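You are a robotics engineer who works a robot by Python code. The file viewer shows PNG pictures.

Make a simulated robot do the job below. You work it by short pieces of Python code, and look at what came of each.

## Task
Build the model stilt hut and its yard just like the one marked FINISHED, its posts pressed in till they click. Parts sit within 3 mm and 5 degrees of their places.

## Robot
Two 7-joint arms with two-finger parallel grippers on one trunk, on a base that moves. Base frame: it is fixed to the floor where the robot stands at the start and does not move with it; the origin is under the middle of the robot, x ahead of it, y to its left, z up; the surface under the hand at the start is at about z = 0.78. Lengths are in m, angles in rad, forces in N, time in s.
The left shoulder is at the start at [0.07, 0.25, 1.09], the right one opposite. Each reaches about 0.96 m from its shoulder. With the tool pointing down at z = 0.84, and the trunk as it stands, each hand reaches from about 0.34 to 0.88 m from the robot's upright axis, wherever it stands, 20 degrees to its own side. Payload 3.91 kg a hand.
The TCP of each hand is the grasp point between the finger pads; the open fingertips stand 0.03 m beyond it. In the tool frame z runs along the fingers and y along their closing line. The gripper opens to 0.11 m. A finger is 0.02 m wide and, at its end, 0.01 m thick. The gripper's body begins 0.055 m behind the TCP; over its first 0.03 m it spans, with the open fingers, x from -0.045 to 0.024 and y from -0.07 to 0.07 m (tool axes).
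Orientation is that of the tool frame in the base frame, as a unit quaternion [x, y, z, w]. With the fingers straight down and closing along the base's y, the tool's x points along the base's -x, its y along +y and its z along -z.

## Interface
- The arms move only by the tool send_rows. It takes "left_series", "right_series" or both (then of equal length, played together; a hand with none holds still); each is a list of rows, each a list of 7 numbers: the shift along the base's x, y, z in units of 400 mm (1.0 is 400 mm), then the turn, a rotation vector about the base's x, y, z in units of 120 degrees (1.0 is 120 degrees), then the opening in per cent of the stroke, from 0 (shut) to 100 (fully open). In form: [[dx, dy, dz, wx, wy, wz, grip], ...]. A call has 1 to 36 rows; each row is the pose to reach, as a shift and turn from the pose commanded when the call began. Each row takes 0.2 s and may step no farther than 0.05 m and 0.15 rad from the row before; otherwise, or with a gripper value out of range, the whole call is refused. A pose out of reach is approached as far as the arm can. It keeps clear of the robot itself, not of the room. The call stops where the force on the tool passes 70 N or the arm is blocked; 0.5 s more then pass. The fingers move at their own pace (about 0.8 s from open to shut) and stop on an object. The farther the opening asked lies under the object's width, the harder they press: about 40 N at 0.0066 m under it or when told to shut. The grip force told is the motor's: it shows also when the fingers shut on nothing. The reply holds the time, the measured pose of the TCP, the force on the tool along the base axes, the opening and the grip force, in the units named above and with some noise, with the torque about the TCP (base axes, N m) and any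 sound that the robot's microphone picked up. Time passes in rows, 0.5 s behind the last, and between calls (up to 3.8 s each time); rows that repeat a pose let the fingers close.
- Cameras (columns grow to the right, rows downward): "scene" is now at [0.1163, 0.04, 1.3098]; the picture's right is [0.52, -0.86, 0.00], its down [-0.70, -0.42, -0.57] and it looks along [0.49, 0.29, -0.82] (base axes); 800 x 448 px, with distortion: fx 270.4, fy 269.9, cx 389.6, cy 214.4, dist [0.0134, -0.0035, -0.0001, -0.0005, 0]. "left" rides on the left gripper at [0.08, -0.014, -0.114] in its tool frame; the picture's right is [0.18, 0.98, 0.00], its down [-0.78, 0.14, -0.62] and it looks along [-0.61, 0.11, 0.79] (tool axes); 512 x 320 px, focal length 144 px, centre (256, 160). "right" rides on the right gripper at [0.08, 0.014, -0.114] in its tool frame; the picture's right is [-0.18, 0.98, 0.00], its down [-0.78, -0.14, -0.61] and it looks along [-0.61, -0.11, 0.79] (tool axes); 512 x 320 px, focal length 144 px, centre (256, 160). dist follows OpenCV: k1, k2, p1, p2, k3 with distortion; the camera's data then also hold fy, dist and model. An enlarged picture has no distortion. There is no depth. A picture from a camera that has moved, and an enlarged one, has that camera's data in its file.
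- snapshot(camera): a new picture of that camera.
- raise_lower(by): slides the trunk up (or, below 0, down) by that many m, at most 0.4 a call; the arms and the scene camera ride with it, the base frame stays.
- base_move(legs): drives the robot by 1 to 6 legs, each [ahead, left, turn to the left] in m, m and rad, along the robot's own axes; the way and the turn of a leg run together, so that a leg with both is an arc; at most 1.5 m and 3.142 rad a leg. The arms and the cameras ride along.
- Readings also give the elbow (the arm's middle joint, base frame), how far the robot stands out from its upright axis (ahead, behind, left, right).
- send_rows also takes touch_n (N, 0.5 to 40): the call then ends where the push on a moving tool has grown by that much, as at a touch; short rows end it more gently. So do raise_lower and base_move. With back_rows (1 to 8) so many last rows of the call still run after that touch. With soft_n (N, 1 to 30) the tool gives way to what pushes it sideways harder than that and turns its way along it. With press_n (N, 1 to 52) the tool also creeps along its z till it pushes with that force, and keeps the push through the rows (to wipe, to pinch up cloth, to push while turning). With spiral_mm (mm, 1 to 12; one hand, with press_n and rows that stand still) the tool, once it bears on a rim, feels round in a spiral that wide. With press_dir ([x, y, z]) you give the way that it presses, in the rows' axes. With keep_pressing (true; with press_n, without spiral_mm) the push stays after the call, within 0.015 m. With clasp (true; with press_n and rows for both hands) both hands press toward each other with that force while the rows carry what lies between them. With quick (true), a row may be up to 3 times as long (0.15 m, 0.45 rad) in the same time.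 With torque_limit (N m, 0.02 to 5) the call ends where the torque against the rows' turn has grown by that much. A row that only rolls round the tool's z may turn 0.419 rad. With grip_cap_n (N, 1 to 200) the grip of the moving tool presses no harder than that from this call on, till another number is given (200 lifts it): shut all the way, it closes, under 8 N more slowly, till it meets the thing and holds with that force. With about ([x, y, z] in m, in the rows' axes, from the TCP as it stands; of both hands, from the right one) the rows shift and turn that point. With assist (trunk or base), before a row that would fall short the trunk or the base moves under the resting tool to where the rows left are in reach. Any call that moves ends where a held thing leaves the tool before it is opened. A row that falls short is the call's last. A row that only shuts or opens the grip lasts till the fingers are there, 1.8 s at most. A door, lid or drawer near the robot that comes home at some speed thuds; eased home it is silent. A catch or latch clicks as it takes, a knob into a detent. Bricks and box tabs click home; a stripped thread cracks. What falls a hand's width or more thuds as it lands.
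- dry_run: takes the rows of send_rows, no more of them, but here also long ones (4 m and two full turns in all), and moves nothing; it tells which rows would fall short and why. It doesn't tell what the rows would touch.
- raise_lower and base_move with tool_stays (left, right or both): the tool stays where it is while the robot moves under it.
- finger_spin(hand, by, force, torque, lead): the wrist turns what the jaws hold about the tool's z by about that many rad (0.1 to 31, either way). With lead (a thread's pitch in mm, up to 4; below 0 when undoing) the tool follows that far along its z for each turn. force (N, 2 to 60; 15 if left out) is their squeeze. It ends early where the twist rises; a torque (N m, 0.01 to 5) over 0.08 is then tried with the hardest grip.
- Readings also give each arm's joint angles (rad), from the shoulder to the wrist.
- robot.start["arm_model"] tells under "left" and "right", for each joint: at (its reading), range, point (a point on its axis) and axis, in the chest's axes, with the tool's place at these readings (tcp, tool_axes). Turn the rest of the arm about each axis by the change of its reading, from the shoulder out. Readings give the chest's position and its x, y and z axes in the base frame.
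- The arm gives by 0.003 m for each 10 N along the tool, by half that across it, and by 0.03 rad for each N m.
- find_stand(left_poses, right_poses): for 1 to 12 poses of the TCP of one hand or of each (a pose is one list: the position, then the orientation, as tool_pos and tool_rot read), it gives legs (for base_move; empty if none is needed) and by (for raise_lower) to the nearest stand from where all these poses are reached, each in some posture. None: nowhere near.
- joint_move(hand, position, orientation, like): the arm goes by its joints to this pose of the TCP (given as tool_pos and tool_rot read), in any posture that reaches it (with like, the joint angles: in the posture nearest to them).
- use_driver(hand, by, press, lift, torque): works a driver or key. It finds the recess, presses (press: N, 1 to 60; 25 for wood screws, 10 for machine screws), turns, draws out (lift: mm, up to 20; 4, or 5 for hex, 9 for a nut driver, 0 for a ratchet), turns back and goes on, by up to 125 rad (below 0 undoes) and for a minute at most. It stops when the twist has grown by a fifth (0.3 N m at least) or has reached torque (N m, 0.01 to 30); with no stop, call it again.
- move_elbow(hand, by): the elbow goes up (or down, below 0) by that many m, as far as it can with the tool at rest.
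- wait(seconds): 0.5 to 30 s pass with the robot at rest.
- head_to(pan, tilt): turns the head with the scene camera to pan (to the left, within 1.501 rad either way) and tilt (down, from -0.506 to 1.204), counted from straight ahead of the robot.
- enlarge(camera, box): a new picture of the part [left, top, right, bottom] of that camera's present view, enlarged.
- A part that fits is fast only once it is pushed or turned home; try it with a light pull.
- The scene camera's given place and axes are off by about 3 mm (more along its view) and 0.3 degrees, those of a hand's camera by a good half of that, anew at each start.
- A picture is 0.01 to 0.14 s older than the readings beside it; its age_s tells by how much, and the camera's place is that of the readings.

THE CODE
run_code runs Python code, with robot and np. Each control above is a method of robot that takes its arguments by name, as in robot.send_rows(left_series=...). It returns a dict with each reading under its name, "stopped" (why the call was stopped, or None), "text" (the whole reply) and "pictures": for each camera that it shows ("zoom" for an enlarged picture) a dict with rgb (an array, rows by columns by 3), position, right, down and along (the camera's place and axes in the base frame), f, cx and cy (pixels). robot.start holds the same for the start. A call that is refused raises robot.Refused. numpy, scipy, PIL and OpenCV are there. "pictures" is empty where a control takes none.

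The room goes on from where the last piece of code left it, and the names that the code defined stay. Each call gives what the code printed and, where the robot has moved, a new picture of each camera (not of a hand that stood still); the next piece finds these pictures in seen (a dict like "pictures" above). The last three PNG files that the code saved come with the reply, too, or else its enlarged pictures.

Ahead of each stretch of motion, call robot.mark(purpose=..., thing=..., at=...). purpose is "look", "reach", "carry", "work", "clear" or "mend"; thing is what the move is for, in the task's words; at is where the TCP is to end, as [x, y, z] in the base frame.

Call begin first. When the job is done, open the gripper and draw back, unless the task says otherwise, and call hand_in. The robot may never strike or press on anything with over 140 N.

Request:
begin()

```text
The code runs in /workdir/runs/start0.
t: 0.0
left_tool_pos: [0.3957, 0.4135, 1.1313]
left_tool_rot: [0.0, 1.0, -0.001, -0.001]
left_contact_force: [0.1, -0.9, 0.6]
left_torque: [0.0, 0.02, -0.01]
left_width: 0.11
left_grip_force: 0.1
left_joint angles: [2.295, 1.358, -1.677, 2.07, 2.018, -2.012, 0.806]
left_elbow: [0.1485, 0.6352, 1.1563]
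right_tool_pos: [0.5671, 0.1094, 1.0291]
right_tool_rot: [-0.002, 1.0, -0.001, 0.0]
right_contact_force: [0.1, 0.5, -0.3]
right_torque: [-0.01, 0.0, 0.02]
right_width: 0.1099
right_grip_force: 0.1
right_joint angles: [1.489, -0.044, -1.1, 1.365, 1.375, -2.012, 1.342]
right_elbow: [0.4665, -0.2181, 1.0654]
trunk travel left (down, up): [-0.525, 0.415]
robot x, y, heading: [-0.0008, 0.0015, -0.0]
stands out: [0.615, 0.29, 0.713, 0.313]
chest position: [0.0042, 0.0038, 1.0906]
chest axes: [[1.0, 0.0, -0.0035], [0.0, 1.0, -0.0021], [0.0035, 0.0021, 1.0]]
head pan, tilt: [0.543, 0.96]
at 0 s; pictures: scene, right, left
```

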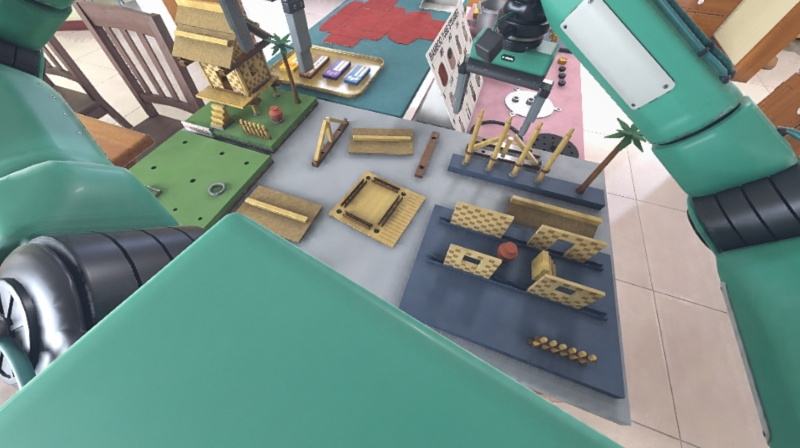

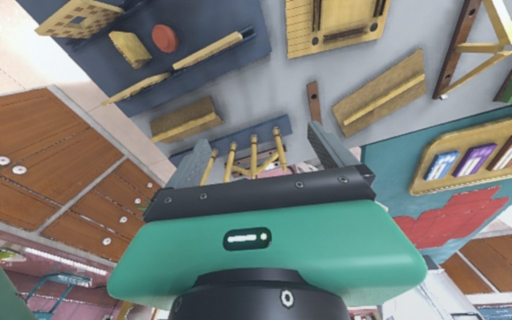

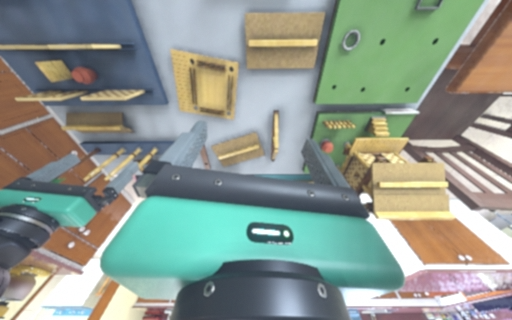

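```python
print(robot.start.keys())
print(robot.start['arm_model'])
for k,v in robot.start['pictures'].items():
    print(k,{a:b for a,b in v.items() if a!='rgb'})
r=robot.enlarge(camera='scene',box=[160,0,340,160])
print(r['text'])
r=robot.enlarge(camera='scene',box=[420,0,500,140])
r=robot.enlarge(camera='scene',box=[100,110,330,260])
```

```text
dict_keys(['stopped', 'text', 't', 'left_tool_pos', 'left_tool_rot', 'left_contact_force', 'left_torque', 'left_width', 'left_grip_force', 'left_joint angles', 'left_elbow', 'right_tool_pos', 'right_tool_rot', 'right_contact_force', 'right_torque', 'right_width', 'right_grip_force', 'right_joint angles', 'right_elbow', 'trunk travel left (down, up)', 'robot x, y, heading', 'stands out', 'chest position', 'chest axes', 'head pan, tilt', 'pictures', 'arm_model'])
{'left': {'at': [2.29528, 1.35822, -1.67744, 2.06996, 2.01795, -2.01289, 0.80564], 'range': [[-1.15192, 2.96706], [-0.40143, 2.56563], [-2.56563, 2.56563], [0.03491, 2.51327], [-2.86234, 2.86234], [-2.00713, 2.00713], [-3.00197, 3.00197]], 'point': [[0.0662, 0.1721, 0.0009], [0.0662, 0.2477, 0.0011], [0.0851, 0.365, 0.0182], [0.1451, 0.6344, 0.0694], [0.2294, 0.5722, 0.1281], [0.3863, 0.4079, 0.2362], [0.3867, 0.4081, 0.1812]], 'axis': [[0.0, -1.0, -0.0021], [-0.6653, -0.0016, 0.7466], [-0.1575, -0.9772, -0.1424], [0.5839, 0.0241, -0.8115], [-0.6238, 0.653, -0.4294], [-0.721, -0.693, -0.0065], [-0.0059, -0.0033, 1.0]], 'slides': [False, False, False, False, False, False, False], 'tcp': [0.3875, 0.4085, 0.0462], 'tool_axes': [[-1.0, -0.0004, -0.0059], [-0.0004, 1.0, 0.0033], [0.0059, 0.0033, -1.0]]}, 'right': {'at': [1.48929, -0.04311, -1.09991, 1.36432, 1.37514, -2.01289, 1.34251], 'range': [[-1.15192, 2.96706], [-0.40143, 2.56563], [-2.56563, 2.56563], [0.03491, 2.51327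], [-2.86234, 2.86234], [-2.00713, 2.00713], [-3.00197, 3.00197]], 'point': [[0.0662, -0.1767, 0.0002], [0.0662, -0.2523, 0.0], [0.1857, -0.2471, -0.0093], [0.4646, -0.2171, -0.0219], [0.5079, -0.1158, 0.0258], [0.5585, 0.1054, 0.1344], [0.5589, 0.1056, 0.0794]], 'axis': [[0.0, -1.0, -0.0021], [-0.0779, 0.0021, -0.997], [0.996, 0.0433, -0.0777], [0.0889, -0.4551, 0.886], [0.2013, 0.8794, 0.4315], [0.9742, -0.2258, 0.0057], [0.0065, 0.0027, -1.0]], 'slides': [False, False, False, False, False, False, False], 'tcp': [0.5598, 0.1059, -0.0556], 'tool_axes': [[-1.0, -0.0006, -0.0065], [-0.0006, 1.0, 0.0027], [0.0065, 0.0027, -1.0]]}}
scene {'position': array([0.1163, 0.04  , 1.3098]), 'right': array([ 0.5169, -0.8561,  0.    ]), 'down': array([-0.7033, -0.4247, -0.5701]), 'along': array([ 0.488 ,  0.2947, -0.8216]), 'f': 270.4, 'cx': 389.6, 'cy': 214.4, 'fy': 269.9, 'dist': array([ 0.0134, -0.0035, -0.0001, -0.0005,  0.    ]), 'model': 'radial', 'age_s': 0.033}
right {'position': array([0.4869, 0.1254, 1.1436]), 'right': array([ 1.787e-01,  9.839e-01, -1.000e-04]), 'down': array([ 0.7766, -0.141 ,  0.614 ]), 'along': array([ 0.6042, -0.1098, -0.7892]), 'f': 144.5, 'cx': 256.0, 'cy': 160.0, 'age_s': 0.054}
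left {'position': array([0.3149, 0.3987, 1.2464]), 'right': array([-0.1786,  0.9839, -0.002 ]), 'down': array([0.7763, 0.1422, 0.6141]), 'along': array([ 0.6045,  0.1081, -0.7893]), 'f': 144.5, 'cx': 256.0, 'cy': 160.0, 'age_s': 0.028}
2.82 times; it has an f, cx and cy of its own
at 0 s; pictures: 002_zoom.png, 003_zoom.png, 004_zoom.png
```

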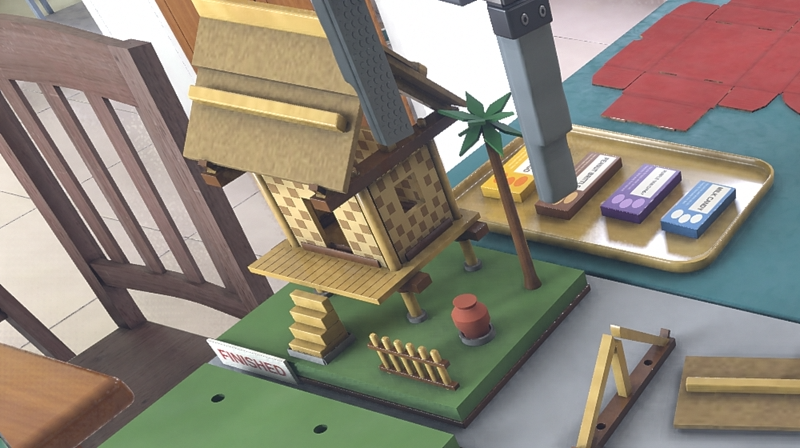

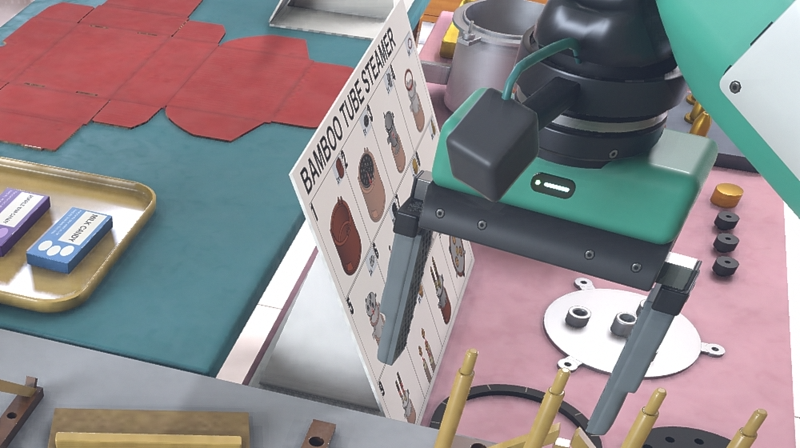

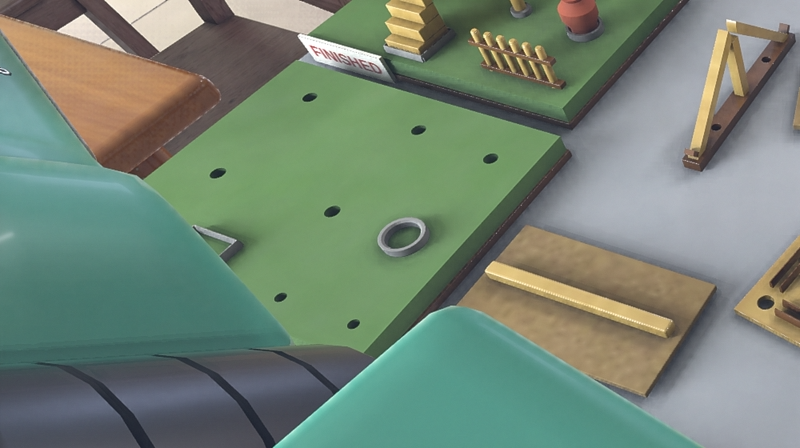

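```python
r=robot.enlarge(camera='scene',box=[295,100,445,185])
r=robot.enlarge(camera='scene',box=[440,100,660,215])
r=robot.enlarge(camera='scene',box=[420,190,630,320])
```

```text
at 0 s; pictures: 005_zoom.png, 006_zoom.png, 007_zoom.png
```

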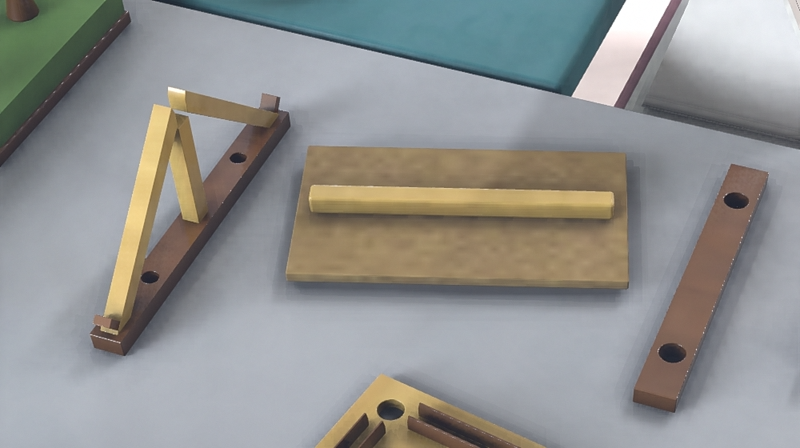

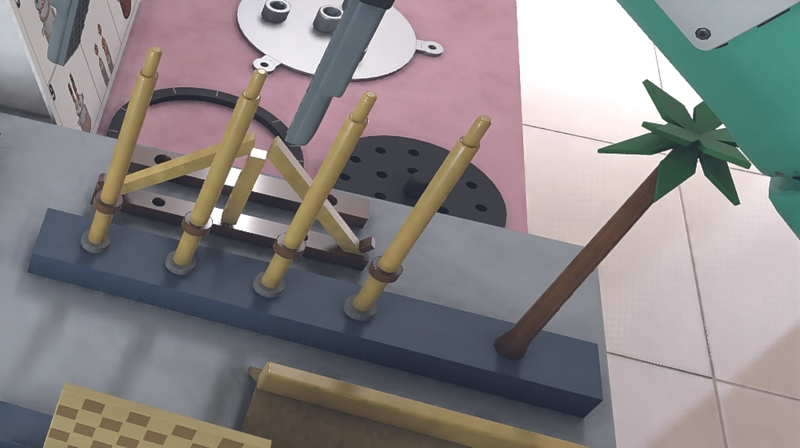

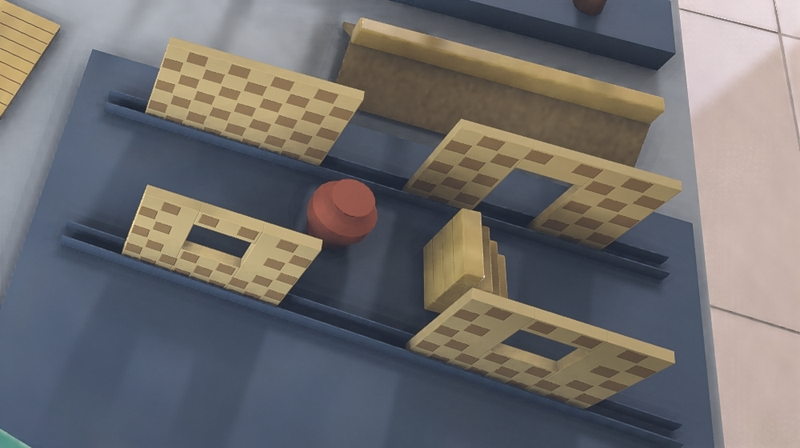

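```python
r=robot.enlarge(camera='scene',box=[315,165,445,250])
r=robot.enlarge(camera='scene',box=[500,315,630,390])
r=robot.enlarge(camera='scene',box=[450,105,583,185])
```

```text
at 0 s; pictures: 008_zoom.png, 009_zoom.png, 010_zoom.png
```

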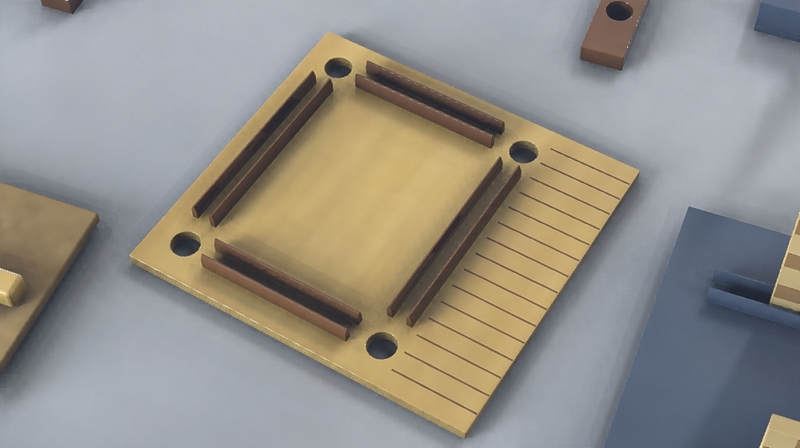

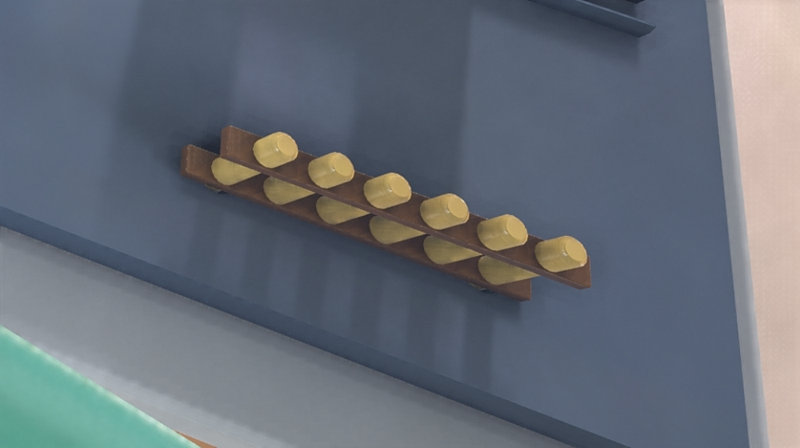

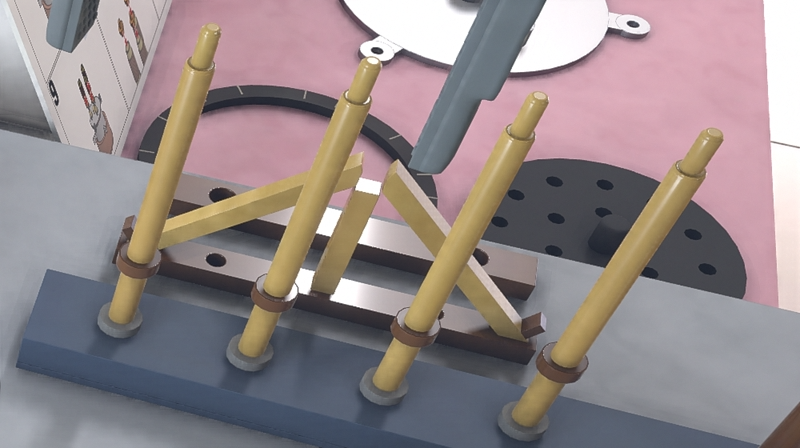

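```python
r=robot.enlarge(camera='scene',box=[180,65,310,140])
z1=r['pictures']['zoom']
print({a:b for a,b in z1.items() if a!='rgb'})
r=robot.enlarge(camera='scene',box=[165,10,295,85])
r=robot.enlarge(camera='left',box=[300,90,470,230])
```

```text
{'position': array([0.1163, 0.04  , 1.3098]), 'right': array([ 0.5169, -0.8561,  0.    ]), 'down': array([-0.7033, -0.4247, -0.5701]), 'along': array([ 0.488 ,  0.2947, -0.8216]), 'f': 1614.3, 'cx': 1256.3, 'cy': 888.9, 'age_s': 0.033}
at 0 s; pictures: 011_zoom.png, 012_zoom.png, 013_zoom.png
```

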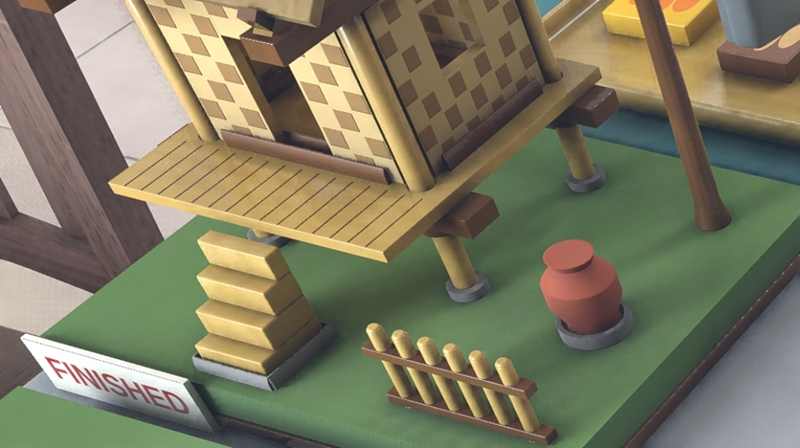

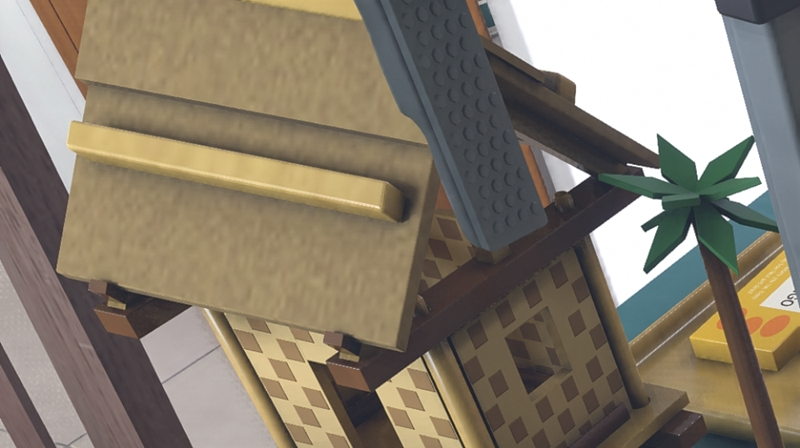

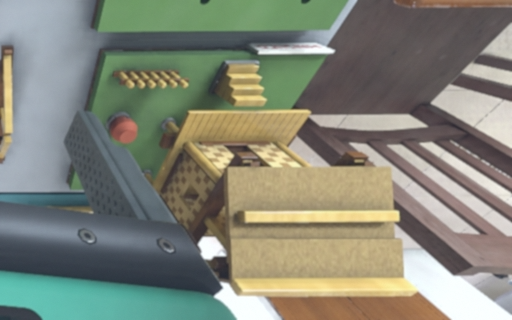

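```python
import cv2, json
from PIL import Image, ImageDraw
from scipy.spatial.transform import Rotation as Rot
from scipy.optimize import least_squares
def camR(c):
    R=np.array([c['right'],c['down'],c['along']],float)
    U,S,Vt=np.linalg.svd(R); return U@Vt
def ray(c,uv):
    u,v=uv
    fy=c.get('fy',c['f'])
    x=(u-c['cx'])/c['f']; y=(v-c['cy'])/fy
    if 'dist' in c and c['dist'] is not None:
        K=np.array([[c['f'],0,c['cx']],[0,fy,c['cy']],[0,0,1.]])
        p=cv2.undistortPoints(np.array([[[u,v]]],float),K,np.array(c['dist'],float))[0,0]; x,y=p
    d=camR(c).T@np.array([x,y,1.]); return np.array(c['position'],float),d/np.linalg.norm(d)
def onz(c,uv,z):
    o,d=ray(c,uv); return o+d*(z-o[2])/d[2]
def onplane(c,uv,p0,n):
    o,d=ray(c,uv); return o+d*np.dot(np.array(p0)-o,n)/np.dot(d,n)
def proj(c,P):
    P=np.atleast_2d(np.array(P,float))
    q=(P-np.array(c['position']))@camR(c).T
    x=q[:,0]/q[:,2]; y=q[:,1]/q[:,2]
    if 'dist' in c and c['dist'] is not None:
        k1,k2,p1,p2,k3=c['dist']; r2=x*x+y*y; f=1+k1*r2+k2*r2**2+k3*r2**3
        x,y=x*f+2*p1*x*y+p2*(r2+2*x*x), y*f+p1*(r2+2*y*y)+2*p2*x*y
    out=np.stack([c['f']*x+c['cx'],c.get('fy',c['f'])*y+c['cy']],1)
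    return out if len(out)>1 else out[0]
def tri(obs):
    A=np.zeros((3,3));b=np.zeros(3);rs=[]
    for c,uv in obs:
        o,d=ray(c,uv);M=np.eye(3)-np.outer(d,d);A+=M;b+=M@o;rs.append((o,M))
    p=np.linalg.solve(A,b)
    return p,[round(float(np.linalg.norm(M@(p-o)))*1000,1) for o,M in rs]
np.set_printoptions(precision=4,suppress=True,linewidth=160)
def zoom(cam,box):
    return robot.enlarge(camera=cam,box=[int(b) for b in box])['pictures']['zoom']
S0=robot.start['pictures']['scene'];L0=robot.start['pictures']['left'];R0=robot.start['pictures']['right']
for n,uv in dict(basecorner=(271,153),ring=(216,189),deck=(377,208),post1=(465,164),post4=(540,184),fence=(563,351),jar=(508,252),truss=(329,146),roofA=(279,213),roofB=(381,141),beam=(428,154),fin=(275,147)).items():
    print(n,onz(S0,uv,0.79))
zl1=zoom('left',[300,0,480,112])
zl2=zoom('left',[160,0,340,170])
zr1=zoom('right',[270,0,512,150])
```

```text
basecorner [0.4328 0.6143 0.79  ]
ring [0.2678 0.6359 0.79  ]
deck [0.4255 0.2617 0.79  ]
post1 [0.6709 0.1384 0.79  ]
post4 [ 0.7019 -0.0508  0.79  ]
fence [ 0.3338 -0.1779  0.79  ]
jar [ 0.4718 -0.0399  0.79  ]
truss [0.5386 0.4955 0.79  ]
roofA [0.2946 0.4502 0.79  ]
roofB [0.6329 0.3809 0.79  ]
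beam [0.6545 0.2408 0.79  ]
fin [0.4564 0.6226 0.79  ]
at 0 s; pictures: 014_zoom.png, 015_zoom.png, 016_zoom.png
```

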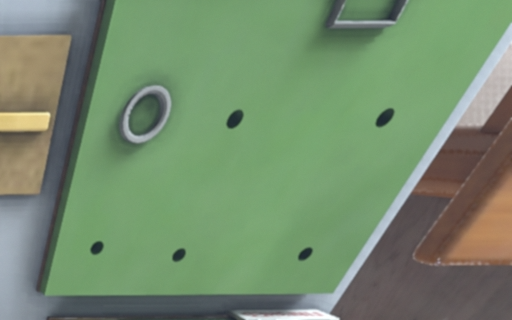

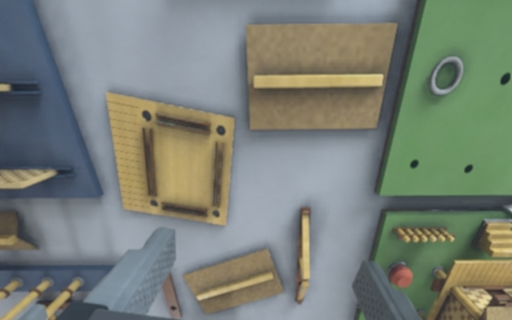

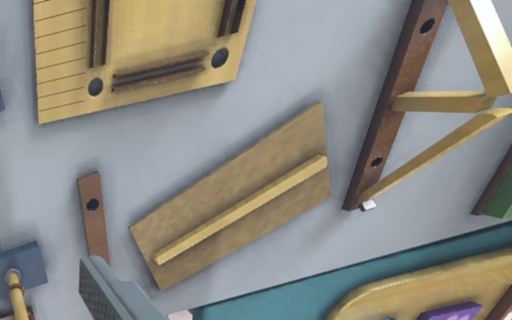

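```python
zs1=zoom('scene',[100,110,330,260])
pairs=dict(hFR=((331,211),(235,118)),hFL=((217,173),(385,117)),hBL=((309,97),(305,254)),hBR=((418,130),(179,255)),palm=((490,158),(97,248)),ring=((403,235),(147,113)),corner=((561,135),(45,295)))
for k,(a,b) in pairs.items():
    print(k,*tri([(zs1,a),(zl1,b)]))
zs2=zoom('scene',[315,165,445,250])
pairs=dict(d1=((338,68),(216,213),(220,57)),d2=((523,152),(154,203),(95,87)))
for k,(a,b,c) in pairs.items():
    print(k,*tri([(zs2,a),(zl2,b),(zr1,c)]))
for uv in [(630,424),(400,305),(600,165),(320,100),(130,165)]:
    print(uv,onz(S0,uv,0.78))
```

```text
hFR [0.251  0.6883 0.8069] [0.2, 0.2]
hFL [0.2284 0.809  0.8075] [0.0, 0.0]
hBL [0.3305 0.827  0.8081] [0.5, 0.5]
hBR [0.3539 0.7085 0.8053] [0.9, 0.9]
palm [0.3627 0.6263 0.8047] [1.1, 1.1]
ring [0.2626 0.6124 0.8108] [1.4, 1.4]
corner [0.415  0.5951 0.8043] [2.4, 2.4]
d1 [0.4967 0.3396 0.7856] [4.4, 2.0, 2.9]
d2 [0.4986 0.2355 0.7836] [4.4, 1.6, 3.2]
(630, 424) [ 0.2856 -0.2903  0.78  ]
(400, 305) [0.2587 0.1025 0.78  ]
(600, 165) [ 0.8659 -0.1742  0.78  ]
(320, 100) [0.7116 0.6727 0.78  ]
(130, 165) [0.2081 0.9136 0.78  ]
at 0 s; pictures: 017_zoom.png, 018_zoom.png
```

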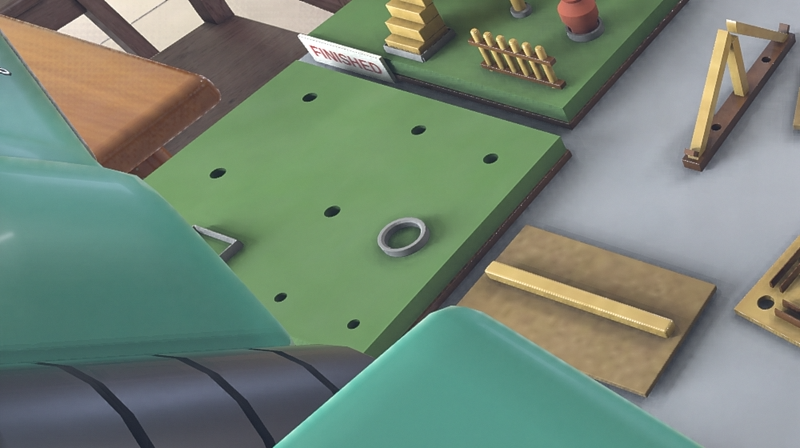

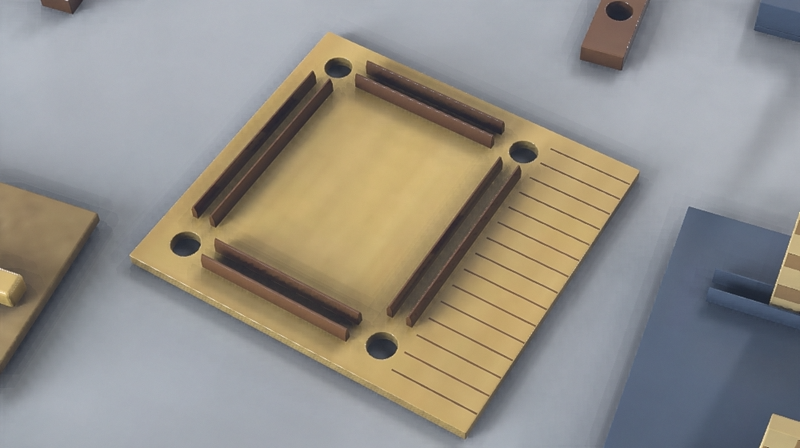

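```python
for i in range(4):
    r=robot.snapshot(camera='left'); p=r['pictures']['left']; print(p['position'],p['along'],p['right'])
print(r.keys()); print(r['text'])
TH=np.radians(10.6)
def Rdown(yaw):  # tool down, yaw about z from the standard orientation
    return Rot.from_euler('z',yaw)*Rot.from_quat([0,1,0,0])
def pose7(p,R): return list(map(float,p))+list(map(float,R.as_quat()))
tests=dict(post4=([0.70,-0.05,0.93],0),beam2=([0.78,0.07,0.81],-np.pi/2),fence=([0.33,-0.18,0.85],-np.pi/2),wall4=([0.44,-0.15,0.87],-np.pi/2),holeBL=([0.33,0.827,0.95],0),roof=([0.29,0.75,1.1],np.pi/2),stairs=([0.17,0.75,0.86],0))
for k,(p,y) in tests.items():
    r=robot.find_stand(left_poses=[pose7(p,Rdown(y+TH))]); print(k,r['text'])
```

```text
[0.3149 0.3987 1.2464] [ 0.6045  0.1081 -0.7893] [-0.1786  0.9839 -0.002 ]
[0.3149 0.3987 1.2464] [ 0.6045  0.1081 -0.7893] [-0.1786  0.9839 -0.002 ]
[0.3149 0.3987 1.2464] [ 0.6045  0.1081 -0.7893] [-0.1786  0.9839 -0.002 ]
[0.3149 0.3987 1.2464] [ 0.6045  0.1081 -0.7893] [-0.1786  0.9839 -0.002 ]
dict_keys(['stopped', 'text', 'taken', 'pictures'])
taken
post4 legs: [[0.0, -0.075, 0.0], [0.0, 0.0, -0.262]]
by: 0.0
beam2 legs: [[0.0, 0.0, -0.524]]
by: 0.0
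fence legs: []
by: 0.1
wall4 legs: []
by: 0.1
holeBL legs: [[0.0, 0.075, 0.0]]
by: 0.0
roof legs: []
by: 0.0
stairs legs: []
by: 0.0
at 0 s; pictures: scene
```

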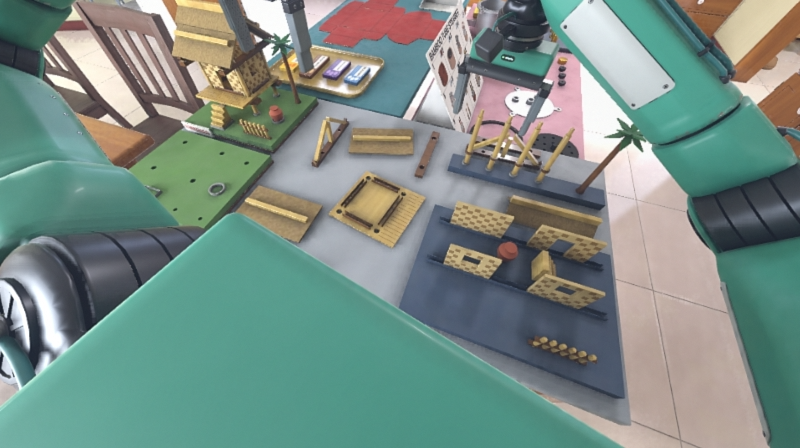

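```python
AM=robot.start['arm_model']
def fk(hand,q,allp=False):
    m=AM[hand]; R=np.eye(3); t=np.zeros(3); pts=[]; axs=[]
    for i in range(7):
        p=np.array(m['point'][i]); a=np.array(m['axis'][i]); a/=np.linalg.norm(a)
        pts.append(R@p+t); axs.append(R@a)
        Ri=Rot.from_rotvec(a*(q[i]-m['at'][i])).as_matrix()
        t=R@(p-Ri@p)+t; R=R@Ri
    P=R@np.array(m['tcp'])+t; A=R@np.array(m['tool_axes']).T
    return (P,A,np.array(pts),np.array(axs)) if allp else (P,A)
def ik(hand,P,A,q0,iters=80,margin=0.03):
    rg=np.array(AM[hand]['range']); q=np.array(q0,float)
    for it in range(iters):
        p,a,pts,axs=fk(hand,q,True)
        e=np.r_[P-p,0.3*Rot.from_matrix(A@a.T).as_rotvec()]
        if np.linalg.norm(e)<2e-4: break
        J=np.vstack([np.cross(axs,p-pts).T,0.3*axs.T])
        free=np.ones(7,bool)
        for _ in range(3):
            Jf=J*free
            dq=Jf.T@np.linalg.solve(Jf@Jf.T+1e-4*np.eye(6),e)
            bad=((q<=rg[:,0]+margin+1e-6)&(dq<0))|((q>=rg[:,1]-margin-1e-6)&(dq>0))
            if not bad.any(): break
            free&=~bad
        dq*=min(1,0.3/(np.abs(dq).max()+1e-9))
        q=np.clip(q+dq,rg[:,0]+margin,rg[:,1]-margin)
    return q,np.linalg.norm(e)
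for h in ['left','right']:
    P,A,pts,axs=fk(h,AM[h]['at'],True)
    print(h,np.linalg.norm(pts[3]-pts[1]),np.linalg.norm(pts[5]-pts[3]),np.linalg.norm(P-pts[5]))
    q=np.array(AM[h]['at']); 
    for e in [0.035,0.2,0.4,0.6]:
        q[3]=e; P,A,pts,axs=fk(h,q,True); print(e,np.linalg.norm(pts[5]-pts[1]))
def rows_abs(p0,R0,poses):
    return [list(map(float,np.r_[(np.array(p)-p0)/0.4,(R*R0.inv()).as_rotvec()/np.radians(120),g])) for p,R,g in poses]
p0=np.array(robot.start['left_tool_pos']);R0_=Rot.from_quat(robot.start['left_tool_rot'])
for k,(p,y) in tests.items():
    r=robot.dry_run(left_series=rows_abs(p0,R0_,[(p,Rdown(y+TH),50)])); print(k,r['text'])
```

```text
left 0.40053338187971294 0.3705427505700253 0.19000473678306024
0.035 0.7706209647539191
0.2 0.770185207055794
0.4 0.7626467603620868
0.6 0.7475002779704393
right 0.4005511328157742 0.3704769223581949 0.190005105194571
0.035 0.7705697199764362
0.2 0.7701416534964718
0.4 0.7626129818091824
0.6 0.7474766794799439
post4 left hand would fall short: row 1 (row 1: the arm would meet the other arm; short by 0.306 m and 0.087 rad; the last pose is in reach with the trunk moved by 0.15 m; with assist the robot looks for a place from which the rows are in reach)
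beam2 left hand would fall short: row 1 (row 1: the arm would meet the other arm; short by 0.022 m and 0.052 rad; another posture of the arm reaches the last pose; with assist the robot looks for a place from which the rows are in reach)
fence left hand would fall short: row 1 (row 1: the arm would meet the other arm; short by 0.05 m and 0.105 rad; the last pose is in reach with the trunk moved by 0.05 m; with assist the robot looks for a place from which the rows are in reach)
wall4 left hand would fall short: row 1 (row 1: the arm would meet the other arm; short by 0.302 m and 0.681 rad; the last pose is in reach with the trunk moved by 0.1 m; with assist the robot looks for a place from which the rows are in reach)
holeBL left hand would fall short: row 1 (row 1: joint 1, 6 at its end (1 is at the shoulder); short by 0.373 m and 0.14 rad; another posture of the arm reaches the last pose; with assist the robot looks for a place from which the rows are in reach)
roof left hand would fall short: row 1 (row 1: joint 1, 6 at its end (1 is at the shoulder); short by 0.296 m and 1.449 rad; another posture of the arm reaches the last pose; with assist the robot looks for a place from which the rows are in reach)
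stairs left hand would fall short: row 1 (row 1: joint 1, 6 at its end (1 is at the shoulder); short by 0.42 m and 0.157 rad; another posture of the arm reaches the last pose; with assist the robot looks for a place from which the rows are in reach)
at 0 s; pictures: scene
```

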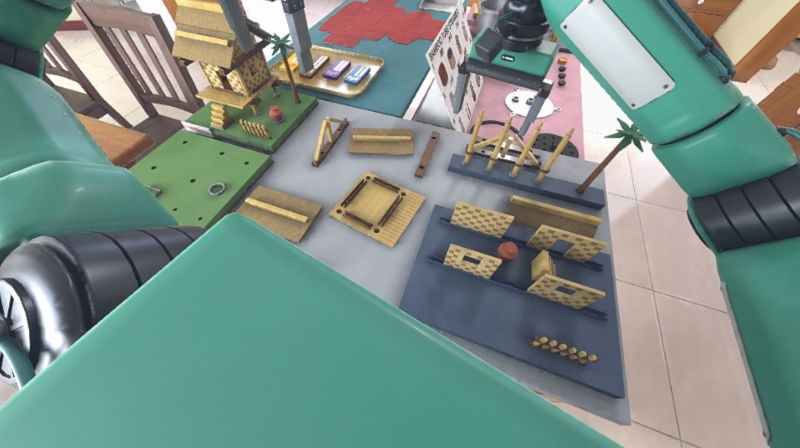

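```python
def save(img,name):
    Image.fromarray(np.asarray(img).astype(np.uint8)).save(name)
def overlay(c,segs=(),pts=(),name=None,col=(255,0,0),scale=1):
    im=Image.fromarray(np.asarray(c['rgb']).astype(np.uint8))
    if scale!=1: im=im.resize((int(im.width*scale),int(im.height*scale)),Image.BICUBIC)
    a=np.array(im).copy()
    def px(P):
        uv=np.atleast_2d(proj(c,P)); return (uv+0.5*0)*scale-0.5
    for s in segs:
        s=np.array(s,float)
        if (((s-np.array(c['position']))@np.array(c['along']))<0.01).any(): continue
        uv=px(s)
        if np.abs(uv).max()>2e4: continue
        cv2.polylines(a,[np.round(uv*16).astype(np.int32)],False,col,1,cv2.LINE_AA,4)
    for P in pts:
        uv=px(P)[0]
        if np.abs(uv).max()>2e4: continue
        cv2.circle(a,tuple(np.round(uv*16).astype(int)),32,(0,255,255),1,cv2.LINE_AA,4)
    if name: save(a,name)
    return a
def boxsegs(lo,hi,R=None,t=None):
    x0,y0,z0=lo;x1,y1,z1=hi
    S=[[(x0,y0,z),(x1,y0,z),(x1,y1,z),(x0,y1,z),(x0,y0,z)] for z in (z0,z1)]+[[(x,y,z0),(x,y,z1)] for x in (x0,x1) for y in (y0,y1)]
    return xf(S,R,t)
def xf(S,R=None,t=None):
    R=np.eye(3) if R is None else (R.as_matrix() if isinstance(R,Rot) else R); t=np.zeros(3) if t is None else np.array(t)
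    return [np.array(s,float)@R.T+t for s in S]
def fingers(p,R,w):
    return boxsegs((-0.01,w/2,0),(0.01,w/2+0.01,0.03),R,p)+boxsegs((-0.01,-w/2-0.01,0),(0.01,-w/2,0.03),R,p)
st=robot.start
pl,Rl=np.array(st['left_tool_pos']),Rot.from_quat(st['left_tool_rot'])
pr,Rr=np.array(st['right_tool_pos']),Rot.from_quat(st['right_tool_rot'])
za=zoom('scene',[205,5,338,80]); zb=zoom('scene',[435,70,568,145])
zc=zoom('left',[140,105,225,190]); zd=zoom('left',[285,120,370,205])
ze=zoom('right',[150,120,235,205]); zf=zoom('right',[290,105,375,190])
overlay(za,fingers(pl,Rl,0.11),name='a.png');overlay(zb,fingers(pr,Rr,0.11),name='b.png')
save(np.vstack([np.hstack([overlay(z,fingers(pl,Rl,0.11)) for z in (zc,zd)]),np.hstack([overlay(z,fingers(pr,Rr,0.11)) for z in (ze,zf)])]),'c.png')
print(zc['f'],zc['rgb'].shape)
```

```text
544.1 (320, 512, 3)
at 0 s; pictures: a.png, b.png, c.png
```

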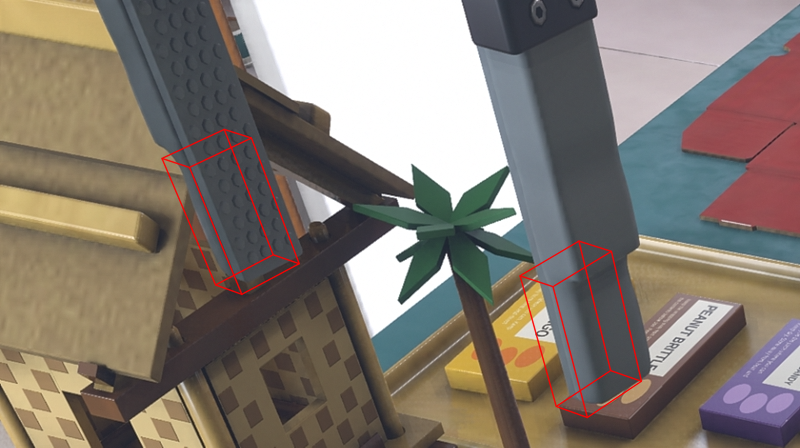

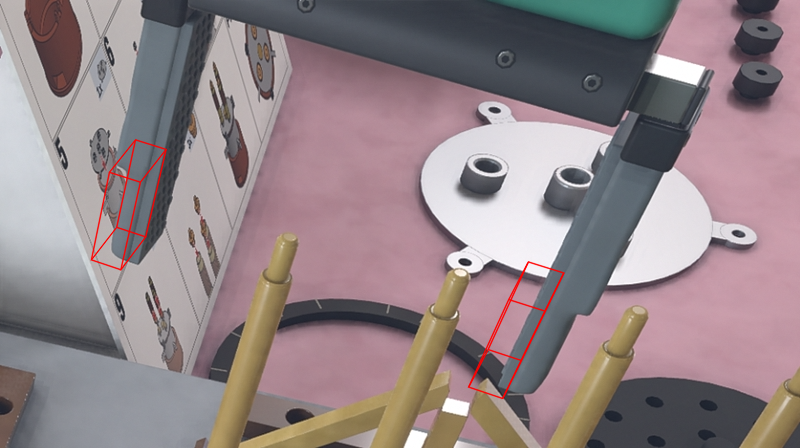

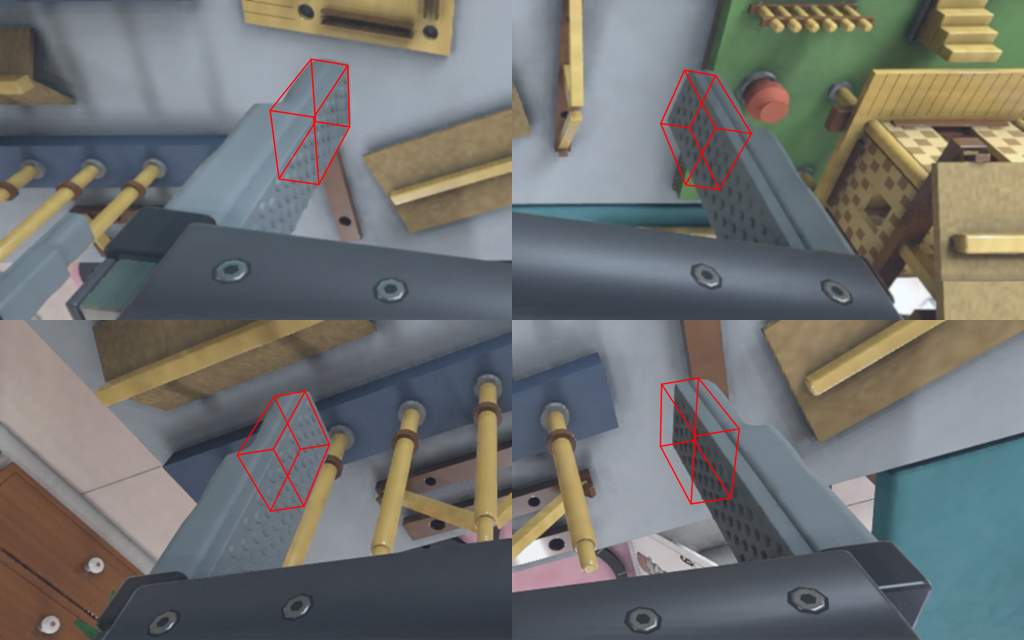

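```python
import time
t0=time.time()
SZ={'scene':(800,448),'left':(512,320),'right':(512,320)}
def mosaic(cam,box,k=6):
    W,H=SZ[cam]; tw,th=int(np.ceil(W/k)),int(np.ceil(H/k))
    l,t,r,b=[int(round(x)) for x in box]; l=max(l,0);t=max(t,0);r=min(r,W);b=min(b,H)
    sx,sy=int(tw*0.9),int(th*0.9)
    nx=max(1,int(np.ceil((r-l-tw)/sx))+1); ny=max(1,int(np.ceil((b-t-th)/sy))+1)
    xs=np.linspace(l,max(l,r-tw),nx); ys=np.linspace(t,max(t,b-th),ny)
    tiles=[]
    for y in ys:
        for x in xs:
            x_=int(min(x,W-tw));y_=int(min(y,H-th))
            tiles.append(zoom(cam,[x_,y_,x_+tw,y_+th]))
    f=tiles[0]['f']
    ex=np.array([[(-z['cx'])/z['f'],(-z['cy'])/z['f'],(W-z['cx'])/z['f'],(H-z['cy'])/z['f']] for z in tiles])
    x0,y0=ex[:,0].min(),ex[:,1].min(); x1,y1=ex[:,2].max(),ex[:,3].max()
    Wm,Hm=int((x1-x0)*f),int((y1-y0)*f)
    acc=np.zeros((Hm,Wm,3),np.float32); ws=np.zeros((Hm,Wm),np.float32)
    wx=np.minimum(np.arange(W)+1,W-np.arange(W)); wy=np.minimum(np.arange(H)+1,H-np.arange(H))
    w0=np.clip(np.minimum(wx[None,:],wy[:,None])-2,0.001,20).astype(np.float32)
    cx,cy=-x0*f,-y0*f
    for z in tiles:
        s=f/z['f']; M=np.array([[s,0,cx-s*z['cx']+0.5*s-0.5],[0,s,cy-s*z['cy']+0.5*s-0.5]])
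        w=cv2.warpAffine(w0,M,(Wm,Hm)); acc+=cv2.warpAffine(z['rgb'].astype(np.float32),M,(Wm,Hm),borderMode=cv2.BORDER_REPLICATE)*w[...,None]; ws+=w
    out={k_:v for k_,v in tiles[0].items() if k_!='rgb'}
    out.update(rgb=np.clip(acc/np.maximum(ws,1e-6)[...,None],0,255).astype(np.uint8),f=f,cx=cx,cy=cy,cam=cam)
    return out
MS0=mosaic('scene',[120,0,660,400]); print(time.time()-t0,MS0['rgb'].shape,MS0['f'])
ML0=mosaic('left',[0,0,470,225],k=5); print(time.time()-t0)
MR0=mosaic('right',[30,0,512,205],k=5); print(time.time()-t0)
save(cv2.resize(MS0['rgb'],None,fx=0.5,fy=0.5,interpolation=cv2.INTER_AREA),'a.png')
save(cv2.resize(ML0['rgb'],None,fx=0.65,fy=0.65,interpolation=cv2.INTER_AREA),'b.png')
save(cv2.resize(MR0['rgb'],None,fx=0.65,fy=0.65,interpolation=cv2.INTER_AREA),'c.png')
```

```text
23.912402868270874 (2388, 3214, 3) 1619.8
31.868864059448242
40.2065315246582
at 0 s; pictures: a.png, b.png, c.png
```

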